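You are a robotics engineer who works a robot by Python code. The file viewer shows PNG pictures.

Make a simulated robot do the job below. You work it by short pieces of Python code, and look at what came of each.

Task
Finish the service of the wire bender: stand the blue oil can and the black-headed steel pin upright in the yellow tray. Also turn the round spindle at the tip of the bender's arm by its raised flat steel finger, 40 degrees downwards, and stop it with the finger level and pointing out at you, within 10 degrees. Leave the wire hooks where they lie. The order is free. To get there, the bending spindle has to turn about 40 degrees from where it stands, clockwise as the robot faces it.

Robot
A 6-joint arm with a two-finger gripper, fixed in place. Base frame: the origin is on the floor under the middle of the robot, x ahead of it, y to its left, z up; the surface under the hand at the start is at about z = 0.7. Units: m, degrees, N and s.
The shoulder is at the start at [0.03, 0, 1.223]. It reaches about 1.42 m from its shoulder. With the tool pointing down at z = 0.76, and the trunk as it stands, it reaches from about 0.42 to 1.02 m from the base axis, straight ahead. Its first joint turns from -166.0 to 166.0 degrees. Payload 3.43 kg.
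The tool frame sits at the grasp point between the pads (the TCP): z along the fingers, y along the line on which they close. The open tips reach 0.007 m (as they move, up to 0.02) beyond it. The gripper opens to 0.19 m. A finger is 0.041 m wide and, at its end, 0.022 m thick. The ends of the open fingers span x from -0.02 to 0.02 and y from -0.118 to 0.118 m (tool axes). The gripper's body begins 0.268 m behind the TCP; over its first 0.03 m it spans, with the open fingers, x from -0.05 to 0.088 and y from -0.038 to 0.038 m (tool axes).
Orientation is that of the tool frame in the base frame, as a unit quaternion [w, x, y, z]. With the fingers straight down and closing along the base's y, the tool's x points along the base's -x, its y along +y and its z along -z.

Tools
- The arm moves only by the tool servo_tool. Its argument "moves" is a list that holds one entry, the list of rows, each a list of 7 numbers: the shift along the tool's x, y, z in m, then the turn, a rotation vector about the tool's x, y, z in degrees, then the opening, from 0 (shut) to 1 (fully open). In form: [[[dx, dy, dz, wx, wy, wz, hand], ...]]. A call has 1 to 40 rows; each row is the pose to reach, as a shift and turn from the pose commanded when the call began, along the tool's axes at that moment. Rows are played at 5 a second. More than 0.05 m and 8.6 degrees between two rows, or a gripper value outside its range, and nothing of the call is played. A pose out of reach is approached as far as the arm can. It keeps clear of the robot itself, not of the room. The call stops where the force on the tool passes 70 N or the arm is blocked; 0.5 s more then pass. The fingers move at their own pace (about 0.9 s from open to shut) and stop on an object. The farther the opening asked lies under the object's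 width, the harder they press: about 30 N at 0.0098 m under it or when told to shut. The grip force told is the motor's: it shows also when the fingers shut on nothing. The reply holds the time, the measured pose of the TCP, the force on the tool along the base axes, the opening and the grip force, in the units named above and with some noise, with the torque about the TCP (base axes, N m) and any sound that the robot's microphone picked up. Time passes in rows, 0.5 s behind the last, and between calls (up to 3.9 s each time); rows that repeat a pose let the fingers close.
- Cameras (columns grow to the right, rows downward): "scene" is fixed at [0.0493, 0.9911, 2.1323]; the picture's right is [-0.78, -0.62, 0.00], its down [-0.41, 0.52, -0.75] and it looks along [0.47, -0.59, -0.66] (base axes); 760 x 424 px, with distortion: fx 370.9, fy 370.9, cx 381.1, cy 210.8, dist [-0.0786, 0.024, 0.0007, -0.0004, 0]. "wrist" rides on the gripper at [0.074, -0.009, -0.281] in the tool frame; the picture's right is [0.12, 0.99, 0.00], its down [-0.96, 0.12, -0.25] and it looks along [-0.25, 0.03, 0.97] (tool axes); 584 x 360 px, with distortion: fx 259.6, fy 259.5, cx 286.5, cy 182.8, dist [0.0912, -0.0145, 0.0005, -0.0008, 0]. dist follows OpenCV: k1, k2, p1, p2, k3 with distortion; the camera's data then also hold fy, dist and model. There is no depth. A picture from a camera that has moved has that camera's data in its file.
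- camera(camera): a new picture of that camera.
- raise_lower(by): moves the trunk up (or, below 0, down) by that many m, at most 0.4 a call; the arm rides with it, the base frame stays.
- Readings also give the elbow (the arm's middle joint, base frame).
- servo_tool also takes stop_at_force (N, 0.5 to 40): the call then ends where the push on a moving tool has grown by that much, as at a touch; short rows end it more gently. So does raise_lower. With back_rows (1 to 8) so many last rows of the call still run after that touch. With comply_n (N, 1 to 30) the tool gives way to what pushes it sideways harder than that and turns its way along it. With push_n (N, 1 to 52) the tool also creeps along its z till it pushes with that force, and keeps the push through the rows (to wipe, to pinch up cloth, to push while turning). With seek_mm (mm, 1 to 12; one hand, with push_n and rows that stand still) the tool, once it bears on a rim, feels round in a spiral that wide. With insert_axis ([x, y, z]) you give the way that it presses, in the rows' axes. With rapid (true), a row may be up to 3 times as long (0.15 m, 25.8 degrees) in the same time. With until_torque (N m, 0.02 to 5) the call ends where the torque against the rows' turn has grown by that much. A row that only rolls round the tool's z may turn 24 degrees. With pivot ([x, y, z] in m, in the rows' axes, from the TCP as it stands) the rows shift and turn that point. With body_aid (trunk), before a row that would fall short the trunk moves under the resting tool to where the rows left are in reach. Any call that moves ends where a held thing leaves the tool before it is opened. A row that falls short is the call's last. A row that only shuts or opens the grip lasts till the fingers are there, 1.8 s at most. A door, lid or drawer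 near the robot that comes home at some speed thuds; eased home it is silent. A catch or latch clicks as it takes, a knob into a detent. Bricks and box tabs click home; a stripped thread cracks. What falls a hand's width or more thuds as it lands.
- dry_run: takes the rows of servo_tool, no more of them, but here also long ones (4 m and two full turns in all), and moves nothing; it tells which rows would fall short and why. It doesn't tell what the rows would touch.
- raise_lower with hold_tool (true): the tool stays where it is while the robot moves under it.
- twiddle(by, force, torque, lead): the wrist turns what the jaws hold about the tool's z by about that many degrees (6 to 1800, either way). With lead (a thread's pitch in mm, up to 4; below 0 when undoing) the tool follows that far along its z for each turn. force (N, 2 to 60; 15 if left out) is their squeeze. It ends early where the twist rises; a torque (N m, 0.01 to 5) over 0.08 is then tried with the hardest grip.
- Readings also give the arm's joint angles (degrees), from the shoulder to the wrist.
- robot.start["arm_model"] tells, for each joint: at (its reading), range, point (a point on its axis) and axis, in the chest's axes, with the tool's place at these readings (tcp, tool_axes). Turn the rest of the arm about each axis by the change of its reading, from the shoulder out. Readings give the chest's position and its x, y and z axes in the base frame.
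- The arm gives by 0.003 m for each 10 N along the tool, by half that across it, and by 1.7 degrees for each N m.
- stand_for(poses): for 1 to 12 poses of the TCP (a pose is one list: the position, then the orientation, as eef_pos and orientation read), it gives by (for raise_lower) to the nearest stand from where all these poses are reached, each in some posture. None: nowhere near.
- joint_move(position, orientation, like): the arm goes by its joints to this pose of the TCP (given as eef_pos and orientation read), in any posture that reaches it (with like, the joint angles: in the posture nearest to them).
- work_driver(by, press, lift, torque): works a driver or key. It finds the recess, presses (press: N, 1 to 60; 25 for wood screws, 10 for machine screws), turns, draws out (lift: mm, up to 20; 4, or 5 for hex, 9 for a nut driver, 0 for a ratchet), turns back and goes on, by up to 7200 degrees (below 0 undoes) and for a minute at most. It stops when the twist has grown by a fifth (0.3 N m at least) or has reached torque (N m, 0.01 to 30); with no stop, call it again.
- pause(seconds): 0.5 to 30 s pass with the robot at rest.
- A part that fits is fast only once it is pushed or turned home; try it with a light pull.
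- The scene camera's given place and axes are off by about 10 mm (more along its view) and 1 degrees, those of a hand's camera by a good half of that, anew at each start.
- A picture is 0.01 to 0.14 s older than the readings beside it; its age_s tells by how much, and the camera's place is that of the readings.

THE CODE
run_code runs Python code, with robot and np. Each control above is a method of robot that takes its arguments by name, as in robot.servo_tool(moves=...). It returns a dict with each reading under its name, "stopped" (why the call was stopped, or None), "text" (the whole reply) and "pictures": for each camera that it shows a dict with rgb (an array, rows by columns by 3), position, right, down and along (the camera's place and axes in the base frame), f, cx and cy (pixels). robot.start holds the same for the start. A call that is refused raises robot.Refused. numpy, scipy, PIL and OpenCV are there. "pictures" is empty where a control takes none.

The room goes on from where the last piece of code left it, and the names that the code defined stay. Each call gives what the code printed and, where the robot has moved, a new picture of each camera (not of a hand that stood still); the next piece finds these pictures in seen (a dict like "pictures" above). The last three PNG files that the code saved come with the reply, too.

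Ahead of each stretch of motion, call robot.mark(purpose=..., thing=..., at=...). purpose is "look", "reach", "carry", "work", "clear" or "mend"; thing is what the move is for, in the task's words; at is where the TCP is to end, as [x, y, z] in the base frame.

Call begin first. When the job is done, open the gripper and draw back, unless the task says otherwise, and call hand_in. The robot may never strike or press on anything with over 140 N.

Request:
begin()

```text
The code runs in /workdir/runs/start0.
t: 0.0
eef_pos: [0.5092, 0.0418, 1.5771]
orientation: [0.0, 0.0, 1.0, 0.0]
wrist_force: [0.5, -0.8, -0.7]
torque: [0.02, 0.02, 0.02]
opening: 0.1901
gripper_force: 0.0
joint angles: [-4.9, 5.7, 0.0, 61.6, 0.0, 112.7, 4.9]
elbow: [0.1311, 0.0073, 1.7871]
trunk travel left (down, up): [-0.2, 0.24]
chest position: [0.0009, -0.0003, 1.2206]
chest axes: [[1.0, 0.0002, -0.0005], [-0.0002, 1.0, 0.0], [0.0005, 0.0, 1.0]]
at 0 s; pictures: scene, wrist
```

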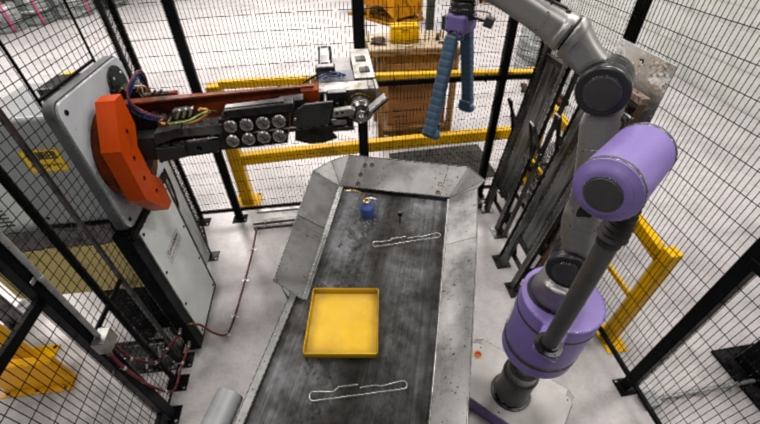

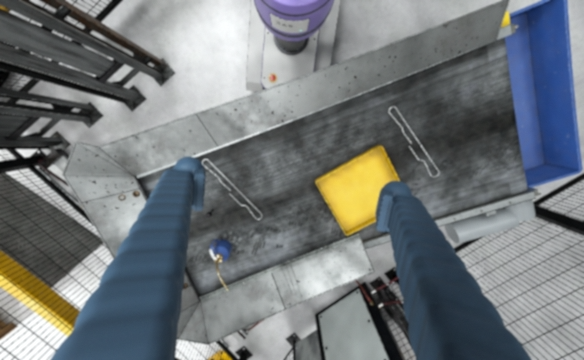

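```python
from PIL import Image
import cv2, json
s=robot.start
print(s.keys())
for k,v in s.items():
    if k!='pictures': print(k,v)
for k,p in s['pictures'].items():
    print(k,{a:(b if a!='rgb' else b.shape) for a,b in p.items()})
def crop(p,box,sc,name):
    im=Image.fromarray(p['rgb'] if isinstance(p,dict) else p).crop(box)
    im=im.resize((int(im.width*sc),int(im.height*sc)),Image.BICUBIC); im.save(name)
P0=s['pictures']
crop(P0['scene'],(0,0,760,424),2,'a.png')
crop(P0['scene'],(290,30,420,150),8,'b.png')
crop(P0['wrist'],(0,0,584,360),2.5,'c.png')
```

```text
dict_keys(['stopped', 'text', 't', 'eef_pos', 'orientation', 'wrist_force', 'torque', 'opening', 'gripper_force', 'joint angles', 'elbow', 'trunk travel left (down, up)', 'chest position', 'chest axes', 'pictures', 'arm_model'])
stopped None
text t: 0.0
eef_pos: [0.5092, 0.0418, 1.5771]
orientation: [0.0, 0.0, 1.0, 0.0]
wrist_force: [0.5, -0.8, -0.7]
torque: [0.02, 0.02, 0.02]
opening: 0.1901
gripper_force: 0.0
joint angles: [-4.9, 5.7, 0.0, 61.6, 0.0, 112.7, 4.9]
elbow: [0.1311, 0.0073, 1.7871]
trunk travel left (down, up): [-0.2, 0.24]
chest position: [0.0009, -0.0003, 1.2206]
chest axes: [[1.0, 0.0002, -0.0005], [-0.0002, 1.0, 0.0], [0.0005, 0.0, 1.0]]
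t 0.0
eef_pos [0.5092, 0.0418, 1.5771]
orientation [0.0, 0.0, 1.0, 0.0]
wrist_force [0.5, -0.8, -0.7]
torque [0.02, 0.02, 0.02]
opening 0.1901
gripper_force 0.0
joint angles [-4.9, 5.7, 0.0, 61.6, 0.0, 112.7, 4.9]
elbow [0.1311, 0.0073, 1.7871]
trunk travel left (down, up) [-0.2, 0.24]
chest position [0.0009, -0.0003, 1.2206]
chest axes [[1.0, 0.0002, -0.0005], [-0.0002, 1.0, 0.0], [0.0005, 0.0, 1.0]]
arm_model {'at': [-4.94, 5.65, 0.0, 61.6, 0.0, 112.75, 4.92], 'range': [[-164.0, 164.0], [-84.0, 118.0], [0.0, 0.0], [2.0, 147.0], [-164.0, 164.0], [-115.0, 115.0], [-172.0, 172.0]], 'point': [[0.0295, 0.0, -0.1765], [0.0294, 0.0, 0.0015], [0.0461, 0.0014, 0.1717], [0.1297, 0.0086, 0.5644], [0.2387, 0.0181, 0.6591], [0.5073, 0.0413, 0.7724], [0.5073, 0.0413, 0.7024]], 'axis': [[0.0005, 0.0, -1.0], [-0.0861, 0.9963, 0.0], [0.0, 0.0, 0.0], [-0.0861, 0.9963, 0.0], [0.9186, 0.0794, 0.3872], [-0.0861, 0.9963, -0.0001], [0.0006, 0.0, -1.0]], 'slides': [False, False, False, False, False, False, False], 'tcp': [0.5075, 0.0413, 0.3574], 'tool_axes': [[-1.0, -0.0003, -0.0006], [-0.0003, 1.0, 0.0], [0.0006, 0.0, -1.0]]}
scene {'position': array([0.0493, 0.9911, 2.1323]), 'right': array([-0.782 , -0.6232,  0.    ]), 'down': array([-0.4122,  0.5173, -0.75  ]), 'along': array([ 0.4674, -0.5865, -0.6614]), 'f': 370.9, 'cx': 381.1, 'cy': 210.8, 'fy': 370.9, 'dist': array([-0.0786,  0.024 ,  0.0007, -0.0004,  0.    ]), 'model': 'radial', 'age_s': 0.087, 'rgb': (424, 760, 3)}
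wrist {'position': array([0.4361, 0.0338, 1.8567]), 'right': array([-1.192e-01,  9.928e-01,  8.000e-04]), 'down': array([0.9619, 0.1153, 0.2479]), 'along': array([ 0.246 ,  0.0303, -0.9688]), 'f': 259.6, 'cx': 286.5, 'cy': 182.8, 'fy': 259.5, 'dist': array([ 0.0912, -0.0145,  0.0005, -0.0008,  0.    ]), 'model': 'radial', 'age_s': 0.03, 'rgb': (360, 584, 3)}
at 0 s; pictures: a.png, b.png, c.png
```

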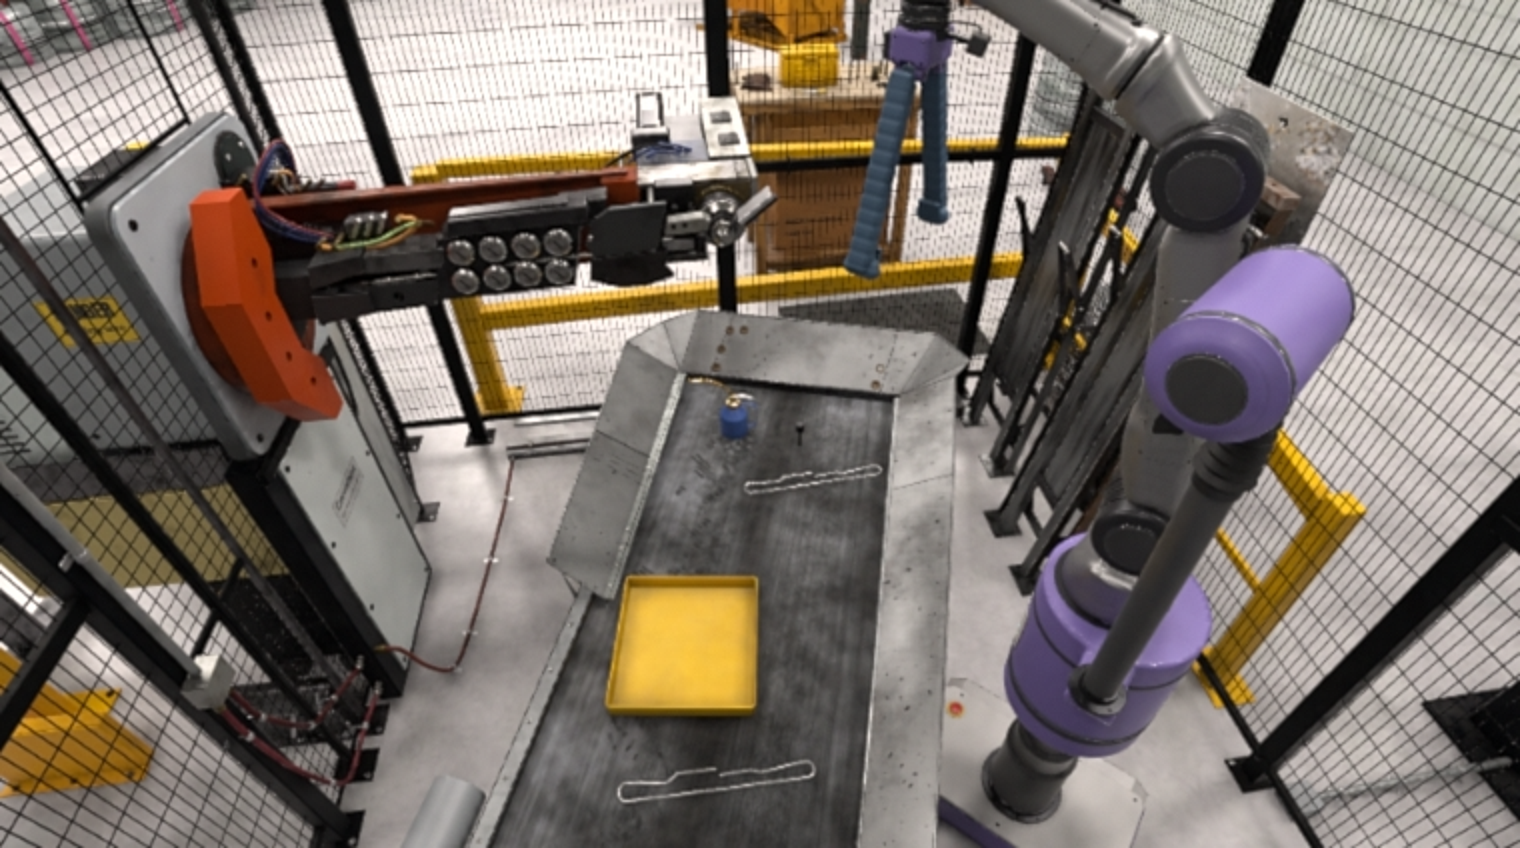

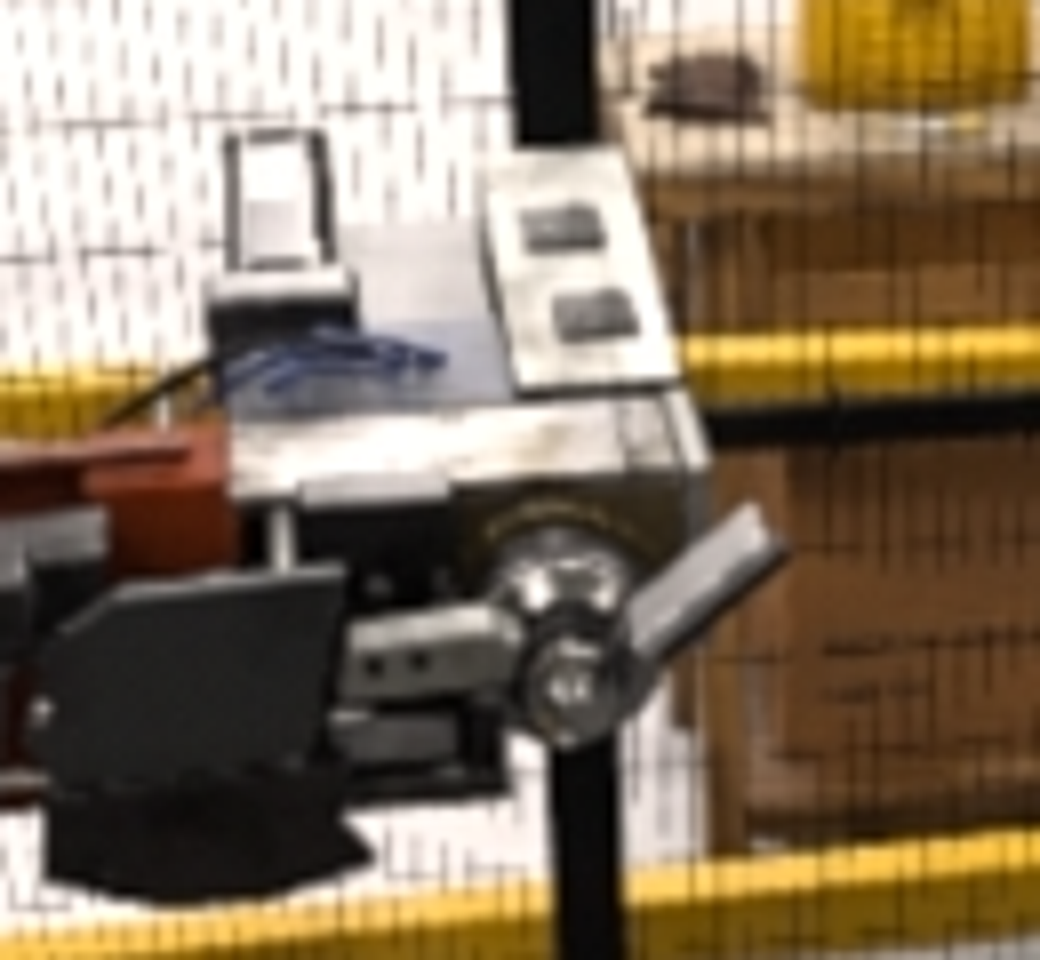

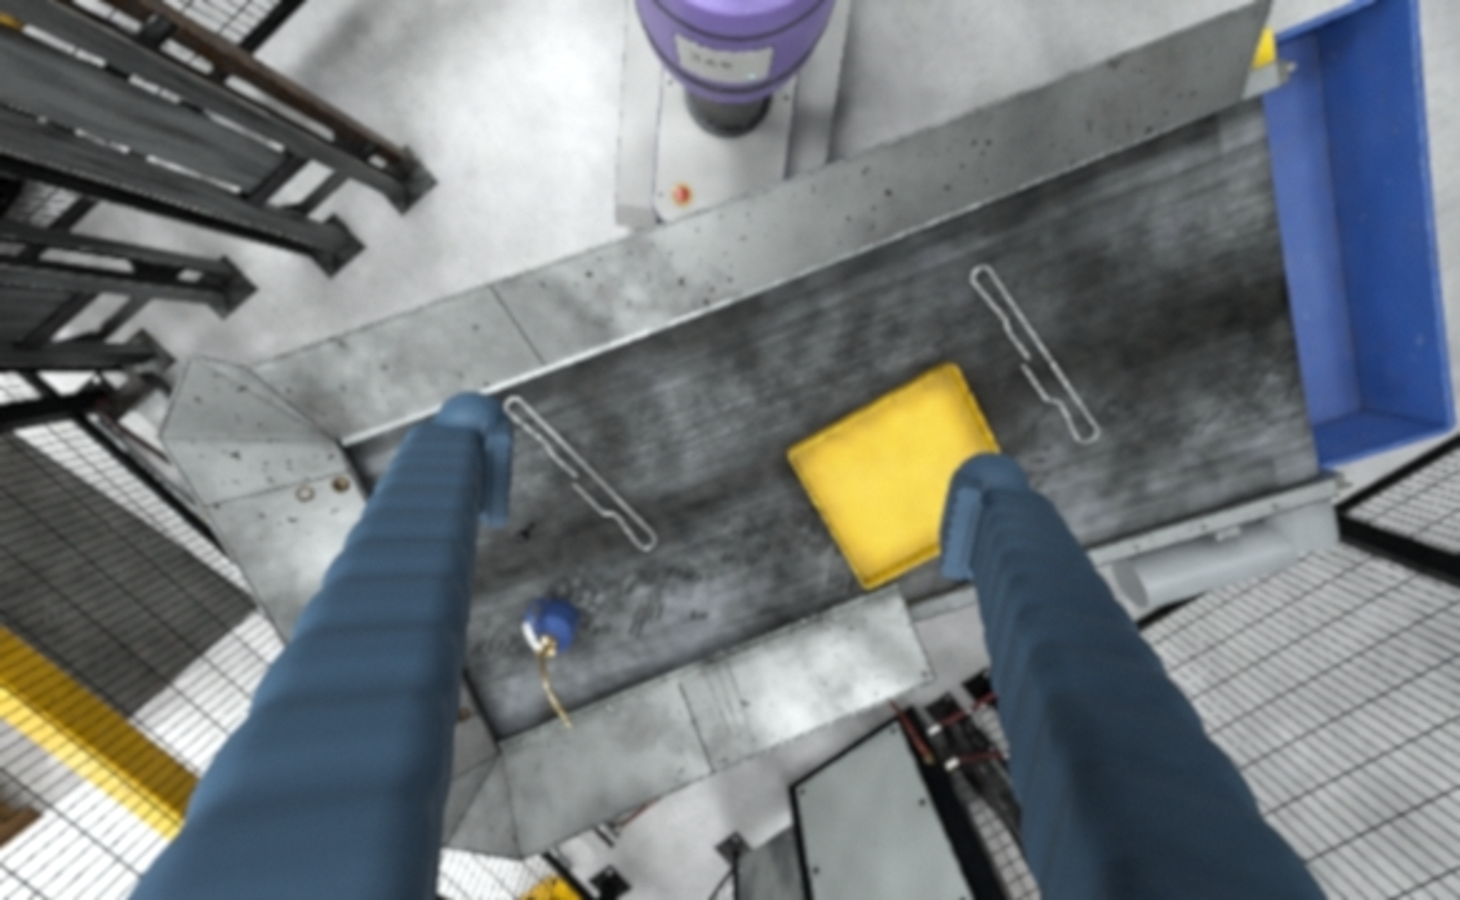

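```python
from scipy.spatial.transform import Rotation as Rot
def Kd(p):
    return np.array([[p['f'],0,p['cx']],[0,p.get('fy',p['f']),p['cy']],[0,0,1.]]), np.array(p['dist'],float)
def Rc(p): return np.array([p['right'],p['down'],p['along']]).T
def ray(p,uv):
    K,d=Kd(p)
    n=cv2.undistortPointsIter(np.array([[uv]],float),K,d,None,None,(cv2.TERM_CRITERIA_COUNT|cv2.TERM_CRITERIA_EPS,100,1e-10))[0,0]
    v=Rc(p)@np.array([n[0],n[1],1.]); return np.array(p['position'],float), v/np.linalg.norm(v)
def onz(p,uv,z):
    o,v=ray(p,uv); return o+v*(z-o[2])/v[2]
def proj(p,X):
    K,d=Kd(p); X=np.atleast_2d(np.array(X,float))
    Xc=(X-p['position'])@Rc(p)
    return cv2.projectPoints(Xc,np.zeros(3),np.zeros(3),K,d)[0].reshape(-1,2)
def tri(*obs):
    A=np.zeros((3,3));b=np.zeros(3);rs=[ray(p,uv) for p,uv in obs]
    for o,v in rs:
        M=np.eye(3)-np.outer(v,v);A+=M;b+=M@o
    X=np.linalg.solve(A,b)
    return X,[float(np.linalg.norm(np.cross(X-o,v))) for o,v in rs]
def gcrop(p,box,sc,name,step=10):
    from PIL import ImageDraw
    im=Image.fromarray(p['rgb'] if isinstance(p,dict) else p).crop(box)
    im=im.resize((int(im.width*sc),int(im.height*sc)),Image.BICUBIC)
    d=ImageDraw.Draw(im)
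    for x in range((box[0]//step+1)*step,box[2],step):
        X=(x-box[0]+.5)*sc; d.line([(X,0),(X,8)],fill=(255,0,0)); d.text((X+2,8),str(x),fill=(255,0,0))
    for y in range((box[1]//step+1)*step,box[3],step):
        Y=(y-box[1]+.5)*sc; d.line([(0,Y),(8,Y)],fill=(255,0,0)); d.text((10,Y-4),str(y),fill=(255,0,0))
    im.save(name)
np.set_printoptions(precision=4,suppress=True)
# average of several pictures while standing
def avg(cam,n=8):
    ps=[robot.camera(camera=cam)['pictures'][cam] for i in range(n)]
    p=dict(ps[-1]); p['rgb']=np.mean([q['rgb'] for q in ps],0).round().astype(np.uint8); return p
S0=avg('scene'); W0=avg('wrist')
gcrop(S0,(335,175,445,255),10,'a.png')
gcrop(W0,(190,150,280,300),7,'b.png')
gcrop(S0,(290,270,420,410),7,'c.png')
```

```text
at 0 s; pictures: a.png, b.png, c.png
```

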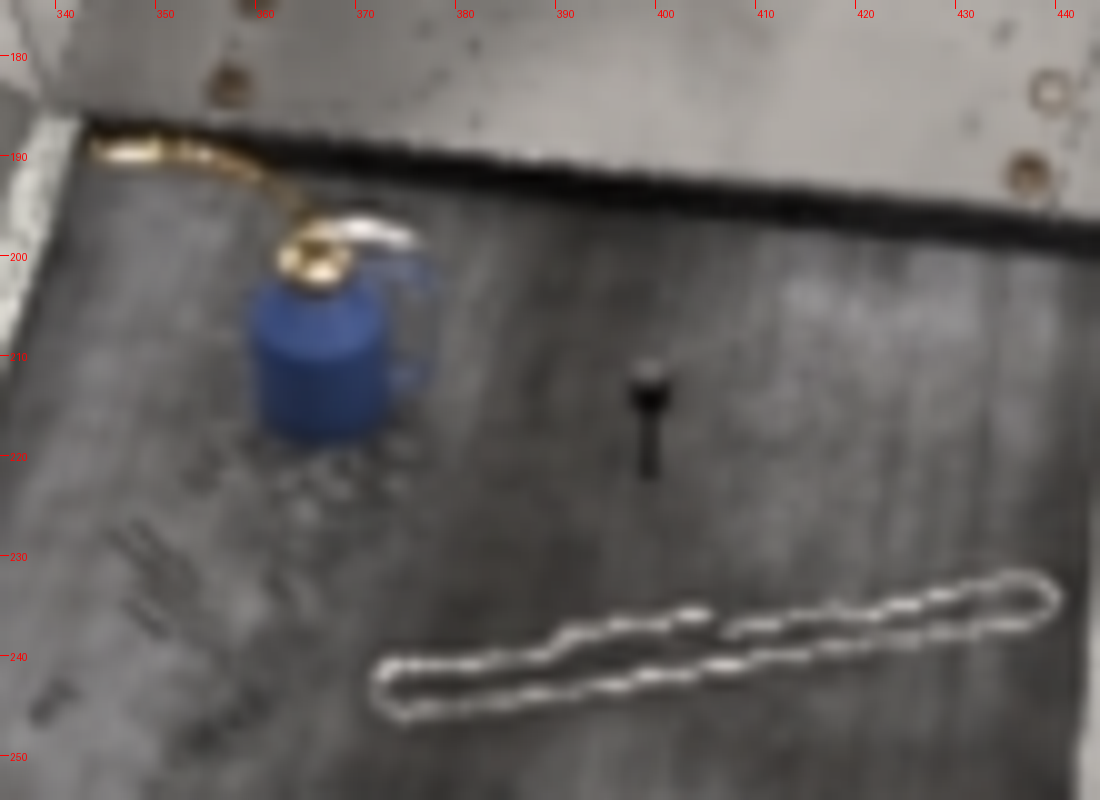

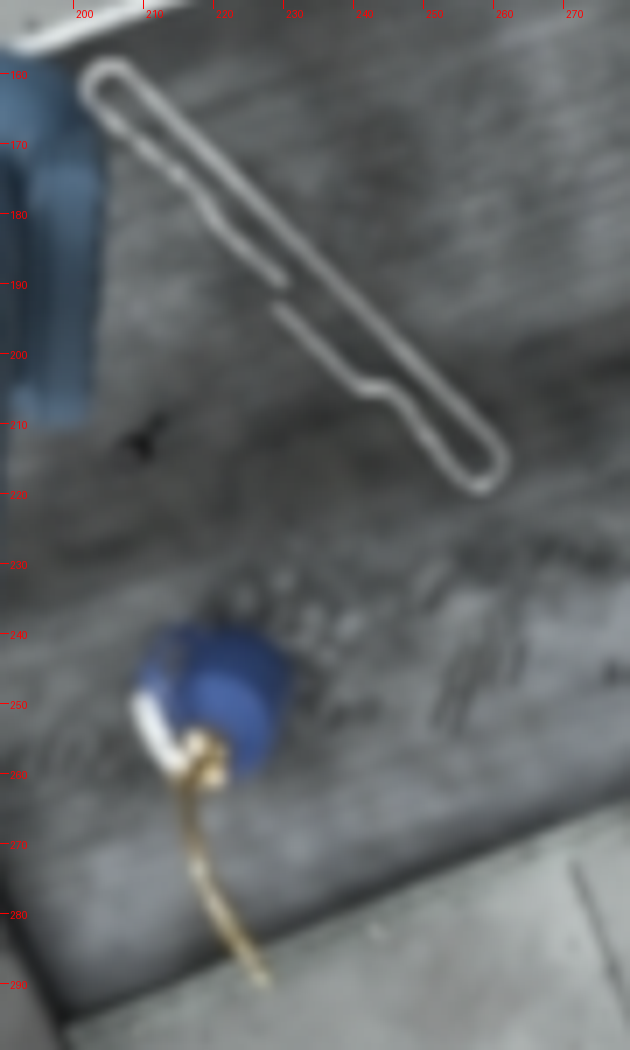

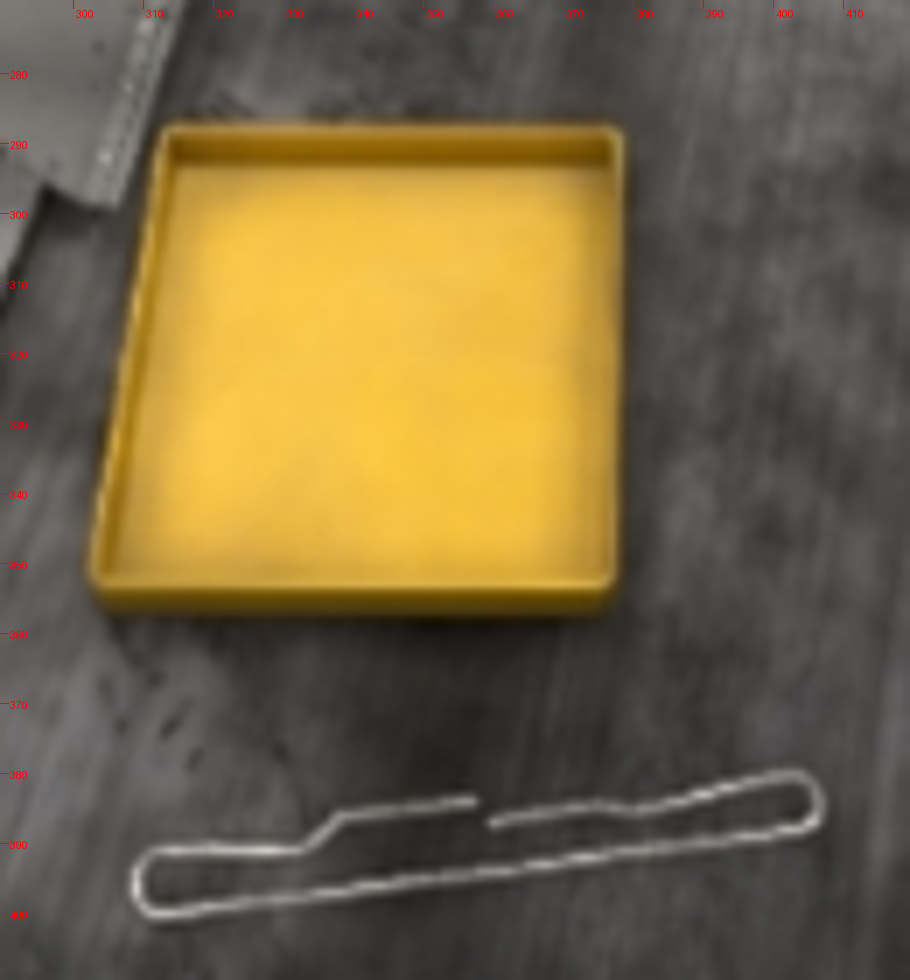

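```python
gcrop(W0,(305,95,455,245),7,'a.png')
gcrop(W0,(50,130,250,350),5,'b.png')
gcrop(S0,(260,140,500,320),5,'c.png')
```

```text
at 0 s; pictures: a.png, b.png, c.png
```

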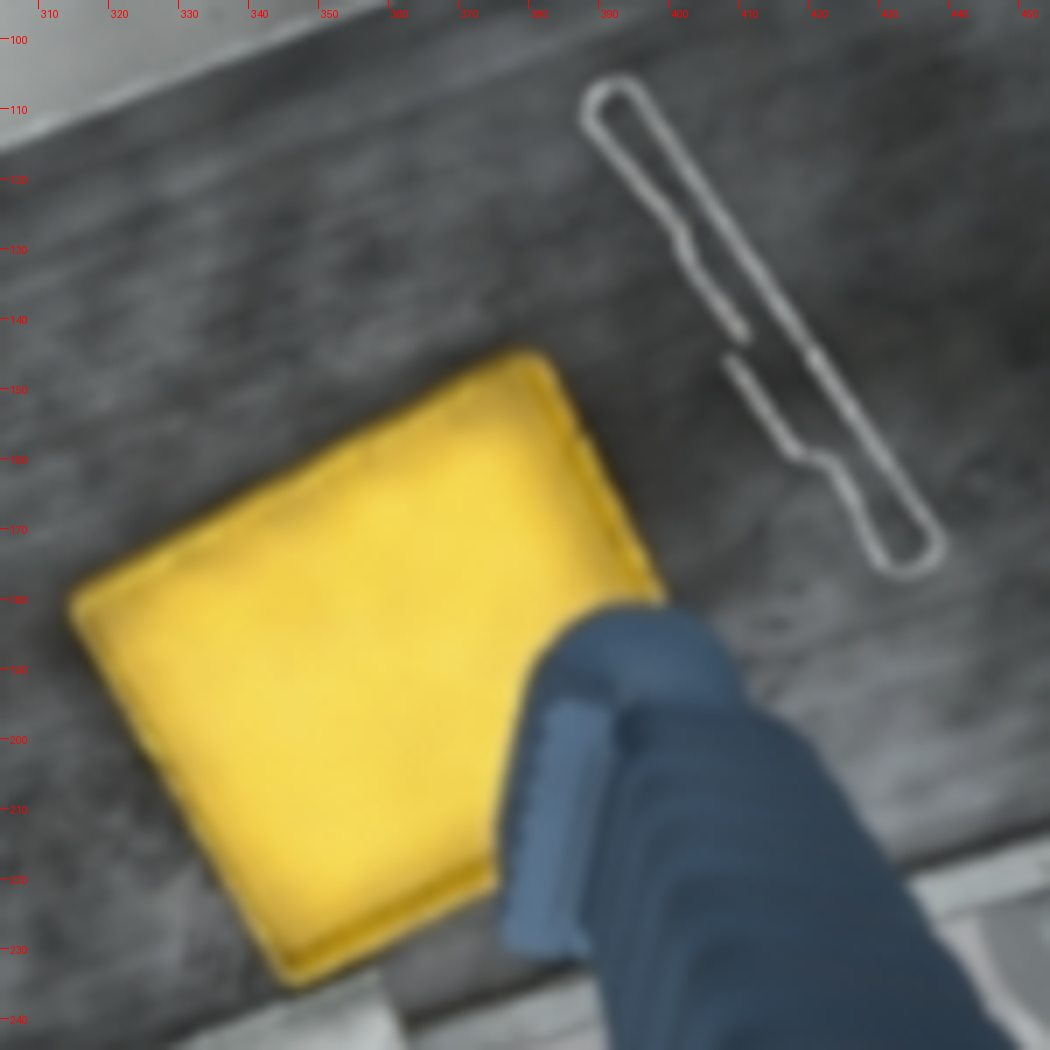

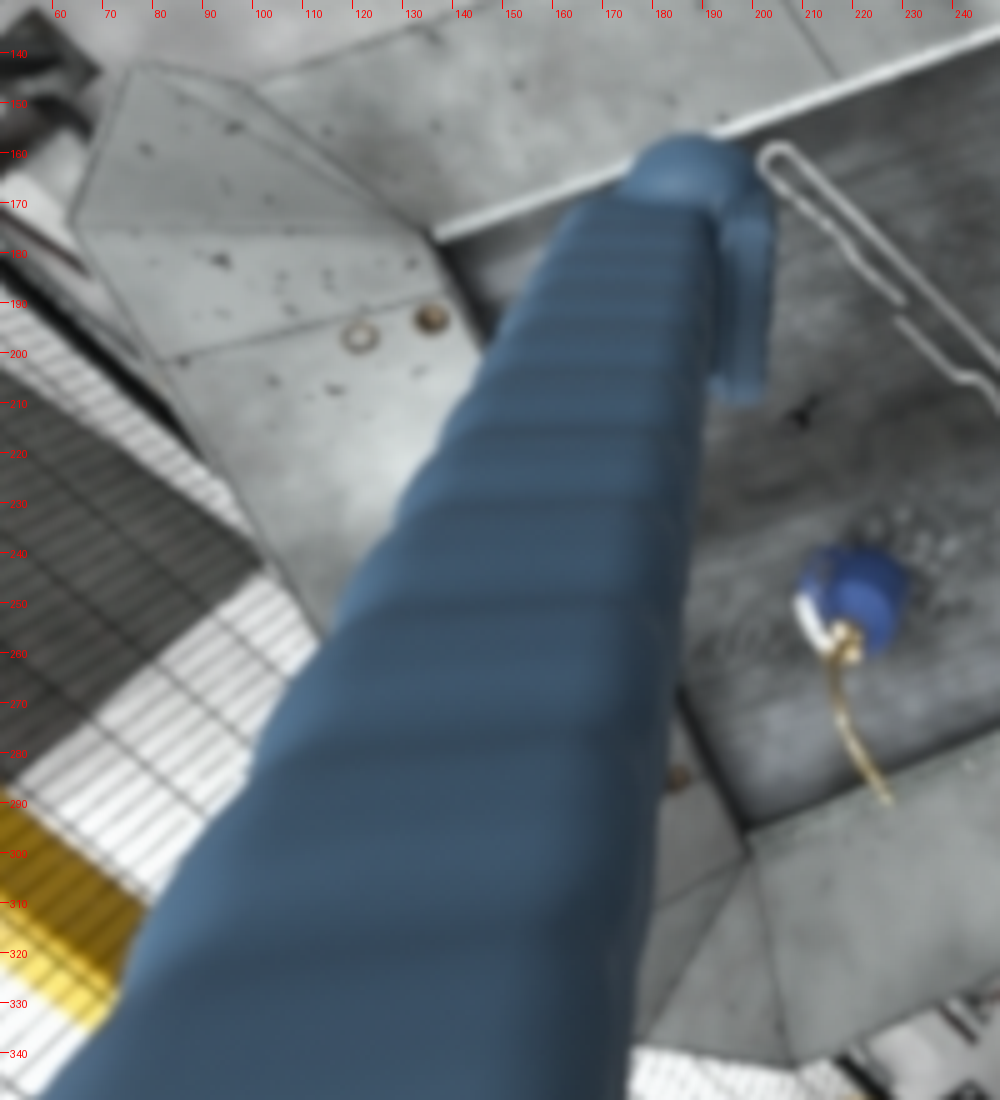

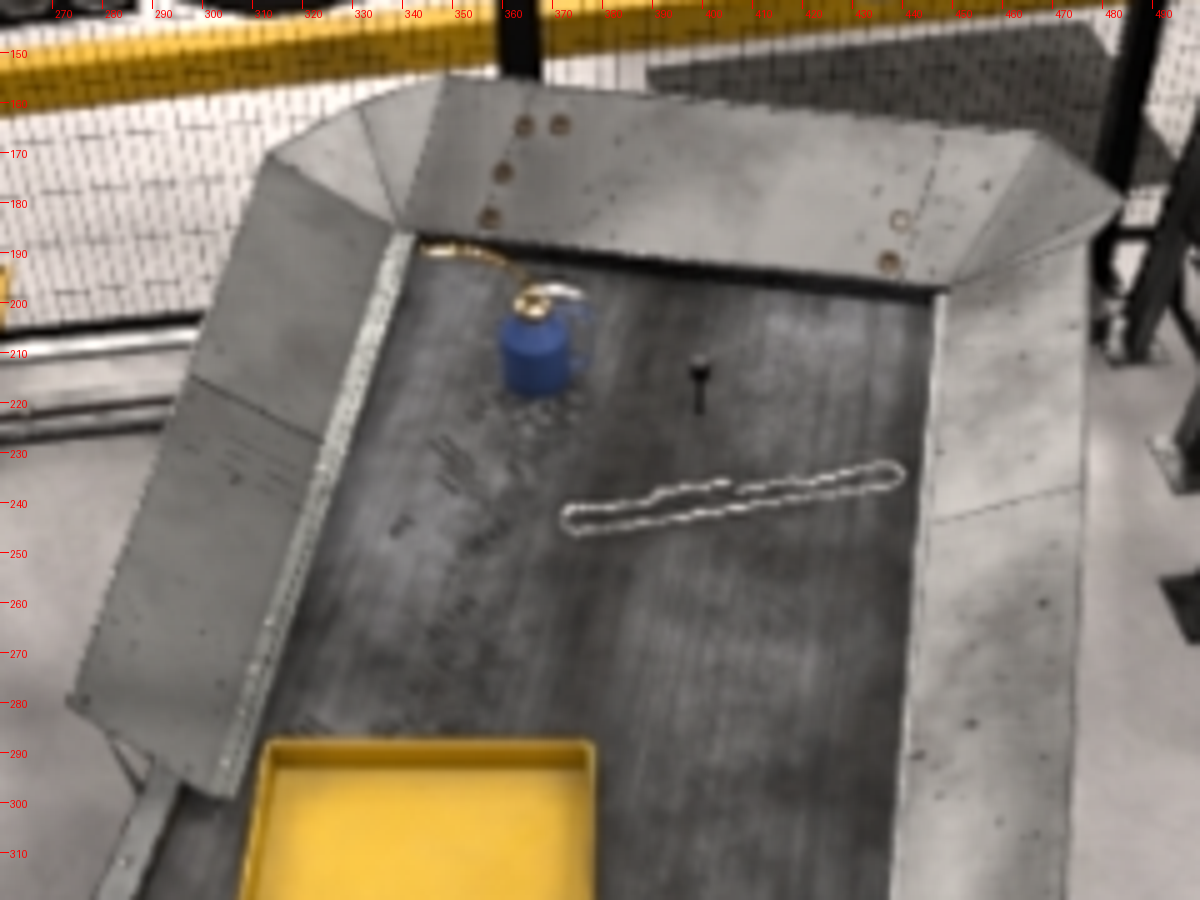

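```python
F={
'h1_endA':((407,237.3),(230.3,190)),
'h1_endB':((405,235.7),(228.8,193)),
'h1_tipR':((440,234.3),(203,159.5)),
'h1_tipL':((372,243.3),(260.5,218.3)),
'h2_endA':((359.5,387),(411,143)),
'h2_endB':((357.6,383.8),(408.3,145.5)),
'h2_tipR':((406.5,384),(390.3,107)),
'h2_tipL':((309,395.5),(436.5,175.5)),
'bolt1':((439.5,183.7),(121.5,197)),
'bolt2':((437.3,191.8),(135.8,193.3)),
'bolt3':((357.4,183),(185,284.7)),
'corner':((483.5,180),(76.5,142.5)),
'trayA':((377.8,288.3),(315,181)),
'trayB':((313,288.3),(346.5,234.5)),
'trayC':((377,353),(381,145)),
'pinhead':((399.4,213.2),(209.7,213)),
'pinfoot':((399.4,222),(212.3,209.3)),
'cancap':((366,200),(218.5,257.5)),
'spout':((343.5,189),(227.3,290)),
'lever':((376,198.5),(210,249)),
}
for k,(a,b) in F.items():
    X,e=tri((S0,a),(W0,b)); print(k,X,np.round(e,4))
print(proj(S0,[[0.5092,0.0418+0.106,1.575],[0.5092,0.0418-0.106,1.575]]))
gcrop(S0,(400,0,520,150),7,'a.png')
gcrop(S0,(310,70,400,140),12,'b.png',5)
```

```text
h1_endA [ 0.7943 -0.1758  0.7268] [0.0081 0.0081]
h1_endB [ 0.8111 -0.1822  0.7228] [0.0087 0.0087]
h1_tipR [ 0.6676 -0.2993  0.7332] [0.007 0.007]
h1_tipL [ 0.9154 -0.0289  0.722 ] [0.0068 0.0068]
h2_endA [0.4859 0.5769 0.7169] [0.0016 0.0016]
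h2_endB [0.4992 0.5706 0.7133] [0. 0.]
h2_tipR [0.3519 0.457  0.7185] [0.0006 0.0006]
h2_tipL [0.6128 0.7194 0.7146] [0.0018 0.0018]
bolt1 [ 0.8559 -0.5944  0.8041] [0.0127 0.0127]
bolt2 [ 0.8444 -0.5563  0.7725] [0.0121 0.0121]
bolt3 [ 1.2969 -0.3551  0.7364] [0.0131 0.0131]
corner [ 0.6323 -0.6827  0.8889] [0.0096 0.0096]
trayA [0.6987 0.1931 0.7514] [0.005 0.005]
trayB [0.9356 0.3754 0.7427] [0.0042 0.0042]
trayC [0.5075 0.4415 0.7526] [0.0003 0.0003]
pinhead [ 0.8919 -0.2429  0.7936] [0.0125 0.0125]
pinfoot [ 0.8999 -0.2526  0.7188] [0.009 0.009]
cancap [ 1.0826 -0.1874  0.8218] [0.0117 0.0117]
spout [ 1.1933 -0.1282  0.8806] [0.0105 0.0105]
lever [ 1.0407 -0.2238  0.8308] [0.0119 0.0119]
[[437.8737 139.6811]
 [472.0415 113.9271]]
at 0 s; pictures: a.png, b.png
```

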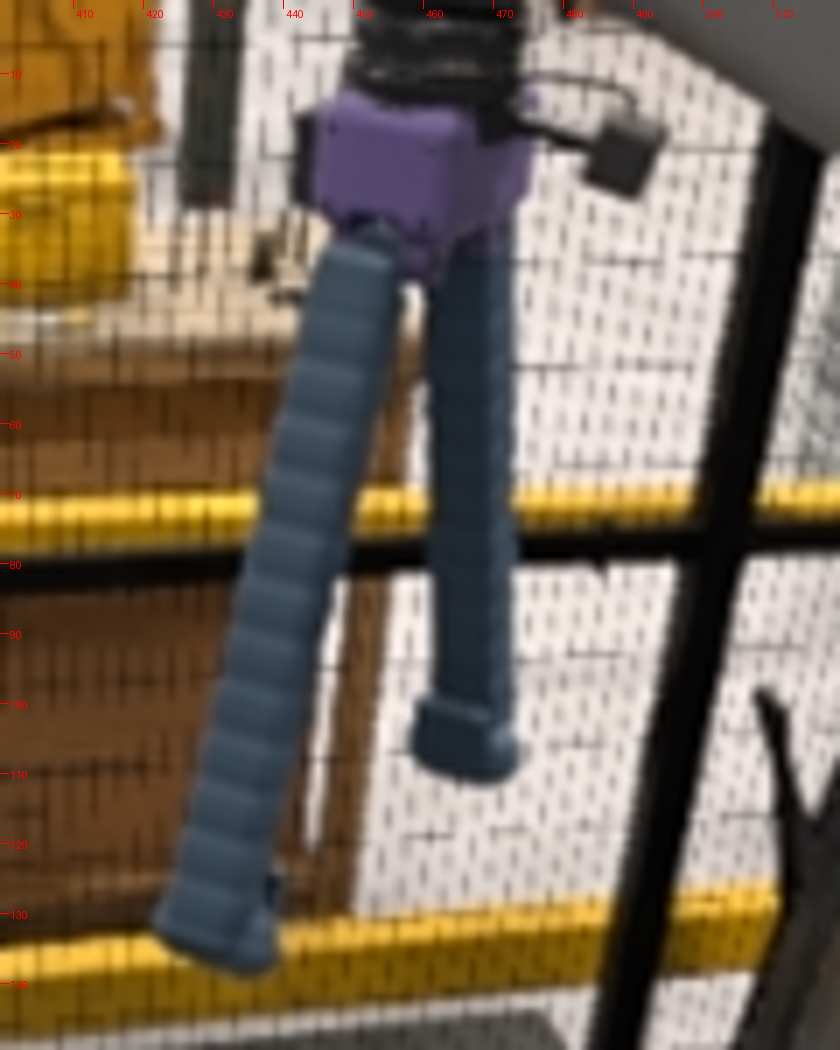

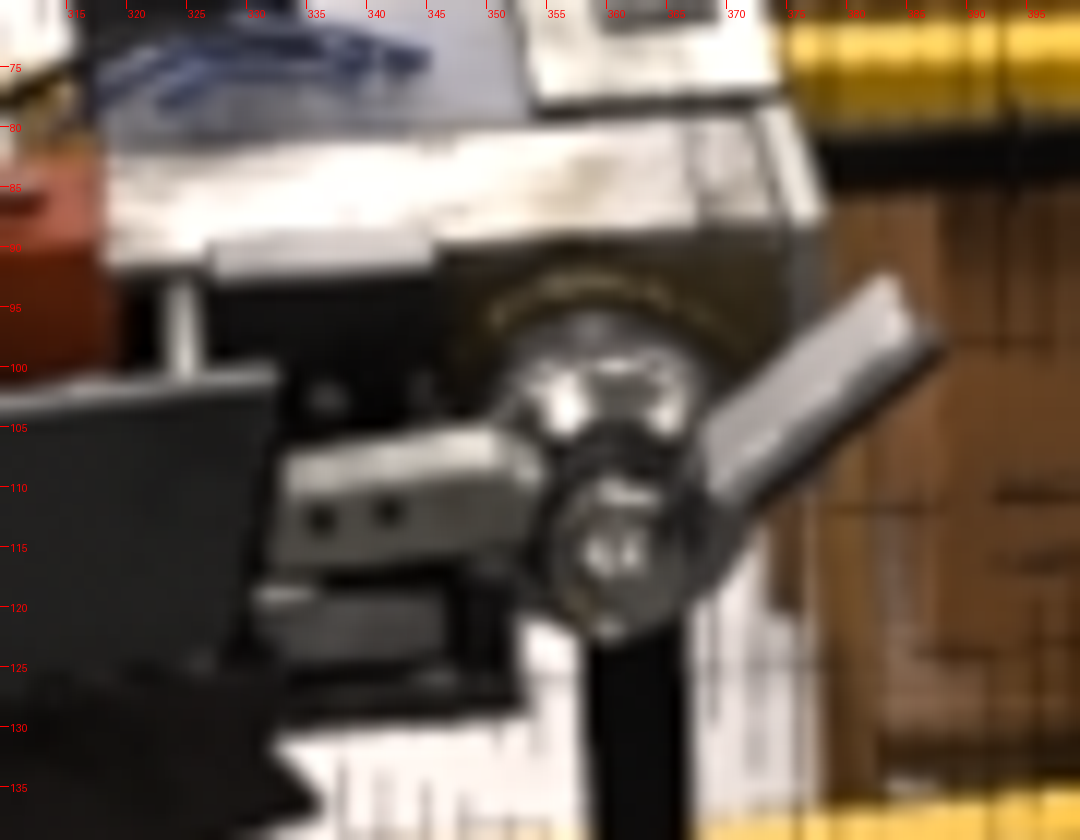

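```python
gcrop(S0,(30,40,400,230),4,'a.png',20)
gcrop(S0,(90,150,300,424),4,'b.png',20)
gcrop(W0,(250,240,450,360),6,'c.png',10)
```

```text
at 0 s; pictures: a.png, b.png, c.png
```

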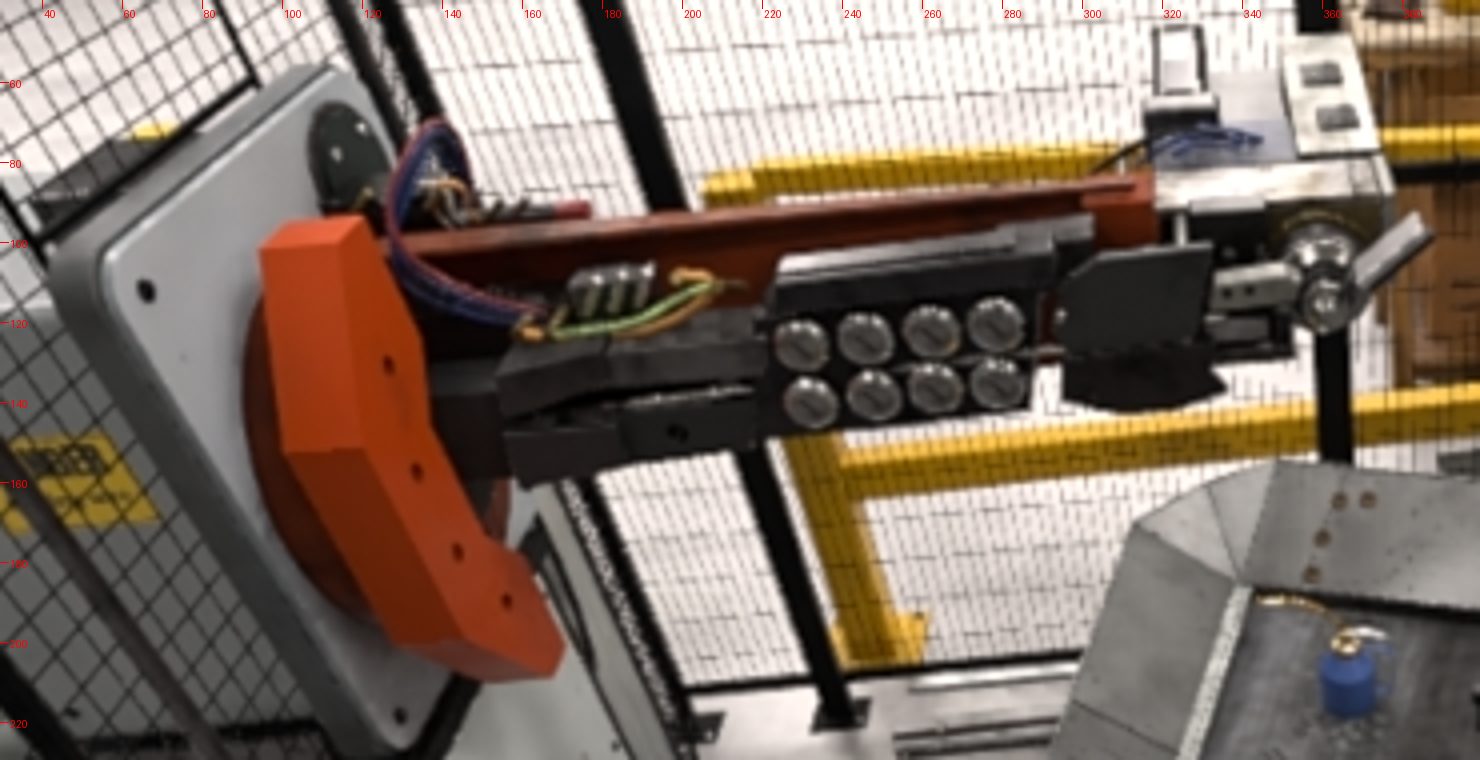

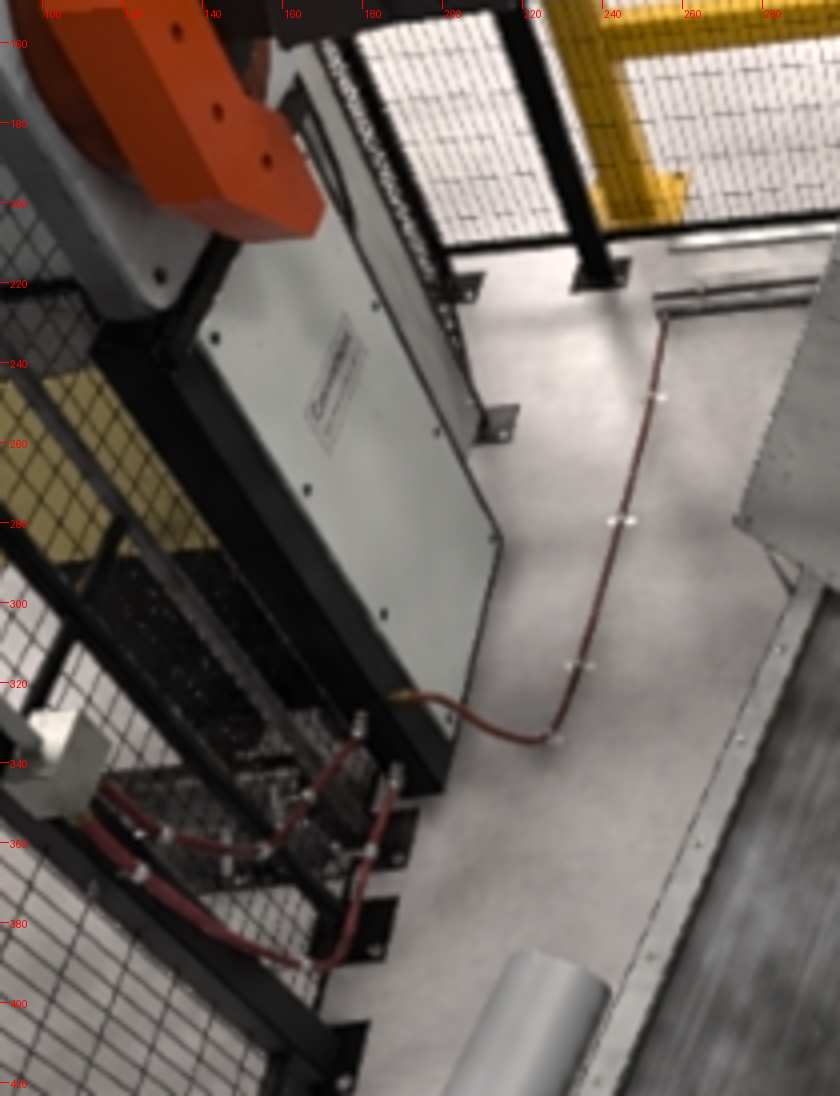

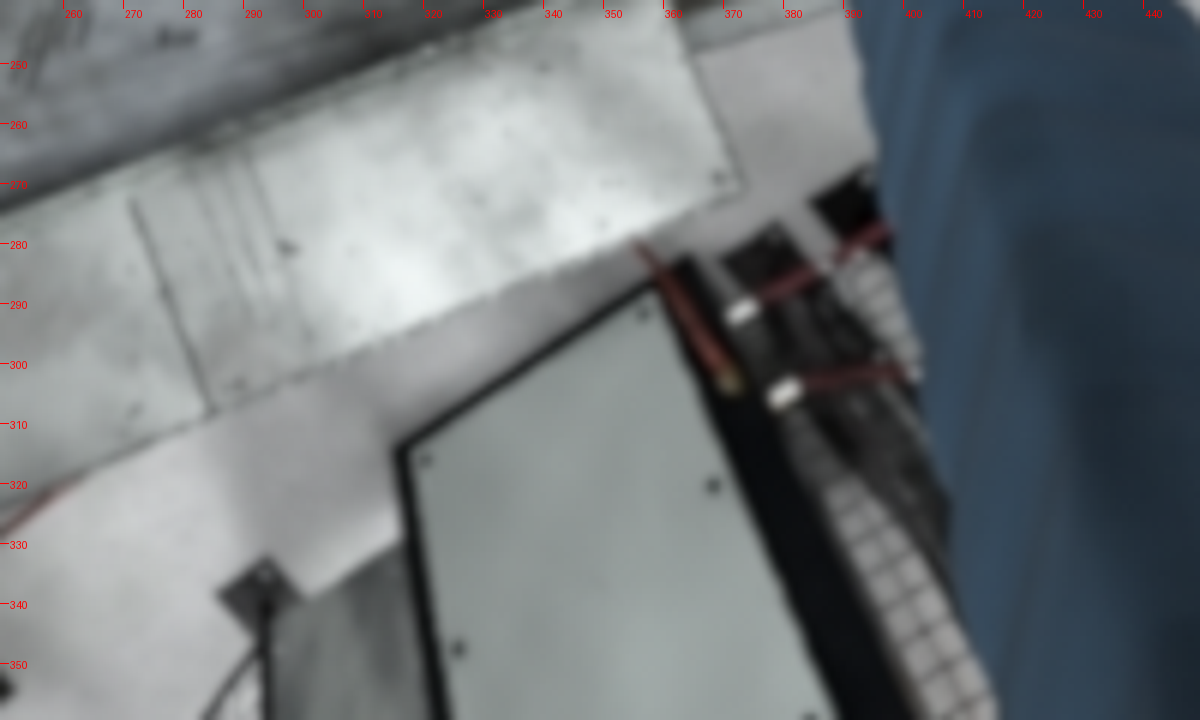

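```python
from scipy.optimize import least_squares
F.update({'scr1':((213,283.7),(320.5,316)),'scr2':((201.7,329),(356.7,291.5)),'scr3':((185.3,302.8),(368.4,320.3)),'scr4':((198.5,257.3),(325.8,347.4)),
 'foot':((214.7,258),(293.7,335)),'shscr':((275.5,279.5),(369.3,269)),'seam':((297.5,214.5),(284.5,308.3))})
def q2R(q): return Rot.from_quat([q[1],q[2],q[3],q[0]]).as_matrix()
def R2q(R):
    q=Rot.from_matrix(R).as_quat(); return [float(q[3]),float(q[0]),float(q[1]),float(q[2])]
def corr(p,x):
    R=Rc(p); R2=R@Rot.from_rotvec(x[3:6]).as_matrix(); q=dict(p)
    q['position']=np.array(p['position'])+R@x[:3]; q['right'],q['down'],q['along']=R2.T; return q
keys=[k for k in F if k not in('pinhead','pinfoot','cancap','lever')]
def res(x):
    S=corr(S0,x[:6]);W=corr(W0,x[6:12]);r=[]
    for i,k in enumerate(keys):
        X=x[13+3*i:16+3*i]
        r+=list((proj(S,X)[0]-F[k][0])/0.6)+list((proj(W,X)[0]-F[k][1])/0.6)
        if k[0]=='h' : r.append((X[2]-x[12])/0.002)
        if k=='foot': r.append((X[2]-0.01)/0.01)
    r+=list((proj(S,[[0.5092,0.0418+0.106,1.577],[0.5092,0.0418-0.106,1.577]])-[[430.5,133.5],[466.3,107]]).ravel()/2)
    r+=list(x[:3]/[0.007,0.007,0.012])+list(x[3:6]/np.radians(0.8))+list(x[6:9]/0.004)+list(x[9:12]/np.radians(0.45))
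    return np.array(r)
x0=np.r_[np.zeros(12),0.72,np.concatenate([tri((S0,F[k][0]),(W0,F[k][1]))[0] for k in keys])]
sol=least_squares(res,x0,loss='soft_l1');x=sol.x
print(x[:3],np.degrees(x[3:6]),x[6:9],np.degrees(x[9:12]),x[12],sol.cost)
S=corr(S0,x[:6]);W=corr(W0,x[6:12]); xs=x[:6].copy(); xw=x[6:12].copy()
PT={}
for k,(a,b) in F.items():
    X,e=tri((S,a),(W,b)); PT[k]=X; print(k,X,np.round(e,4))
# door plane
d=(PT['scr2']-PT['scr1']+PT['scr3']-PT['scr4'])/2; print('door dir',np.degrees(np.arctan2(d[1],d[0])))
# arm direction from lines
for a,b in [((126,99),(316,83)),((229.5,125.5),(278,120.5)),((231.5,140),(278.5,135.5)),((223,103),(302,93))]:
    A,B=onz(S,a,1.4),onz(S,b,1.4); print('arm az',np.degrees(np.arctan2(*(A-B)[1::-1])))
for a,b in [((354,78.5),(349.5,49)),((374.5,77.5),(367,48))]:
    A,B=onz(S,a,1.5),onz(S,b,1.5); print('side az',np.degrees(np.arctan2(*(A-B)[1::-1])))
d[2]=0;d/=np.linalg.norm(d);n=np.array([d[1],-d[0],0])
def onplane(p,uv,P,n):
    o,v=ray(p,uv); return o+v*((P-o)@n)/(v@n)
for uv in [(66,112),(129.5,218),(110,56),(143,234),(183.3,226)]:
    print(uv,onplane(S,uv,PT['scr3'],n))
for z in [1.25,1.3,1.35,1.4,1.45,1.5]:
    print(z,onz(S,(360.5,115.5),z), onz(S,(230,133),z))
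```

```text
[0.0012 0.0045 0.0085] [-0.3299  0.6809  0.7198] [-0.0001 -0.0028 -0.0005] [ 0.4209 -0.0665 -0.2008] 0.7096563638594241 5.191152358006343
h1_endA [ 0.7809 -0.1836  0.7091] [0.0001 0.0001]
h1_endB [ 0.7975 -0.1899  0.7056] [0.0003 0.0003]
h1_tipR [ 0.6557 -0.3133  0.7047] [0.0011 0.0011]
h1_tipL [ 0.8989 -0.0333  0.7137] [0.0007 0.0007]
h2_endA [0.4741 0.5754 0.7109] [0.001 0.001]
h2_endB [0.4873 0.5691 0.7074] [0.0005 0.0005]
h2_tipR [0.3395 0.4568 0.7081] [0. 0.]
h2_tipL [0.6008 0.7159 0.7129] [0.0006 0.0006]
bolt1 [ 0.8483 -0.6202  0.7692] [0.0002 0.0002]
bolt2 [ 0.8358 -0.5796  0.739 ] [0.0002 0.0002]
bolt3 [ 1.2657 -0.3528  0.7412] [0.0013 0.0013]
corner [ 0.6273 -0.7344  0.8309] [0.0005 0.0005]
trayA [0.6849 0.1899 0.7417] [0.0006 0.0006]
trayB [0.9182 0.3707 0.7423] [0.0005 0.0005]
trayC [0.4952 0.4401 0.7446] [0.0006 0.0006]
pinhead [ 0.8775 -0.2505  0.7786] [0.0028 0.0028]
pinfoot [ 0.8853 -0.2603  0.7033] [0.0006 0.0006]
cancap [ 1.0611 -0.1899  0.8187] [0.0016 0.0016]
spout [ 1.1657 -0.1285  0.8842] [0.0007 0.0007]
lever [ 1.0211 -0.2274  0.825 ] [0.0015 0.0015]
scr1 [1.8968 0.4792 0.0939] [0.0007 0.0007]
scr2 [1.6589 0.7259 0.0819] [0.0009 0.0009]
scr3 [1.6601 0.7264 0.364 ] [0.0002 0.0002]
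scr4 [1.9108 0.4826 0.3587] [0.0004 0.0004]
foot [2.1772 0.307  0.0052] [0.0004 0.0004]
shscr [1.0336 0.4737 0.8191] [0.0015 0.0015]
seam [1.2668 0.1259 0.8288] [0.0017 0.0017]
door dir 134.89239076754208
arm az 46.59495909288554
arm az 48.4143158310926
arm az 47.11005883477996
arm az 52.78255886324314
side az 134.17106815705773
side az 133.93792383425418
(66, 112) [1.6406 0.746  1.5578]
(129.5, 218) [1.6419 0.7446 1.0455]
(110, 56) [1.9383 0.4471 1.6099]
(143, 234) [1.6581 0.7284 0.9223]
(183.3, 226) [1.9016 0.4839 0.6432]
1.25 [ 1.1674 -0.2932  1.25  ] [1.5525 0.2088 1.25  ]
1.3 [ 1.1034 -0.2198  1.3   ] [1.4665 0.2534 1.3   ]
1.35 [ 1.0395 -0.1465  1.35  ] [1.3805 0.298  1.35  ]
1.4 [ 0.9755 -0.0732  1.4   ] [1.2945 0.3426 1.4   ]
1.45 [0.9116 0.0002 1.45  ] [1.2085 0.3871 1.45  ]
1.5 [0.8476 0.0735 1.5   ] [1.1225 0.4317 1.5   ]
at 0 s; pictures: none, as the robot has not moved
```

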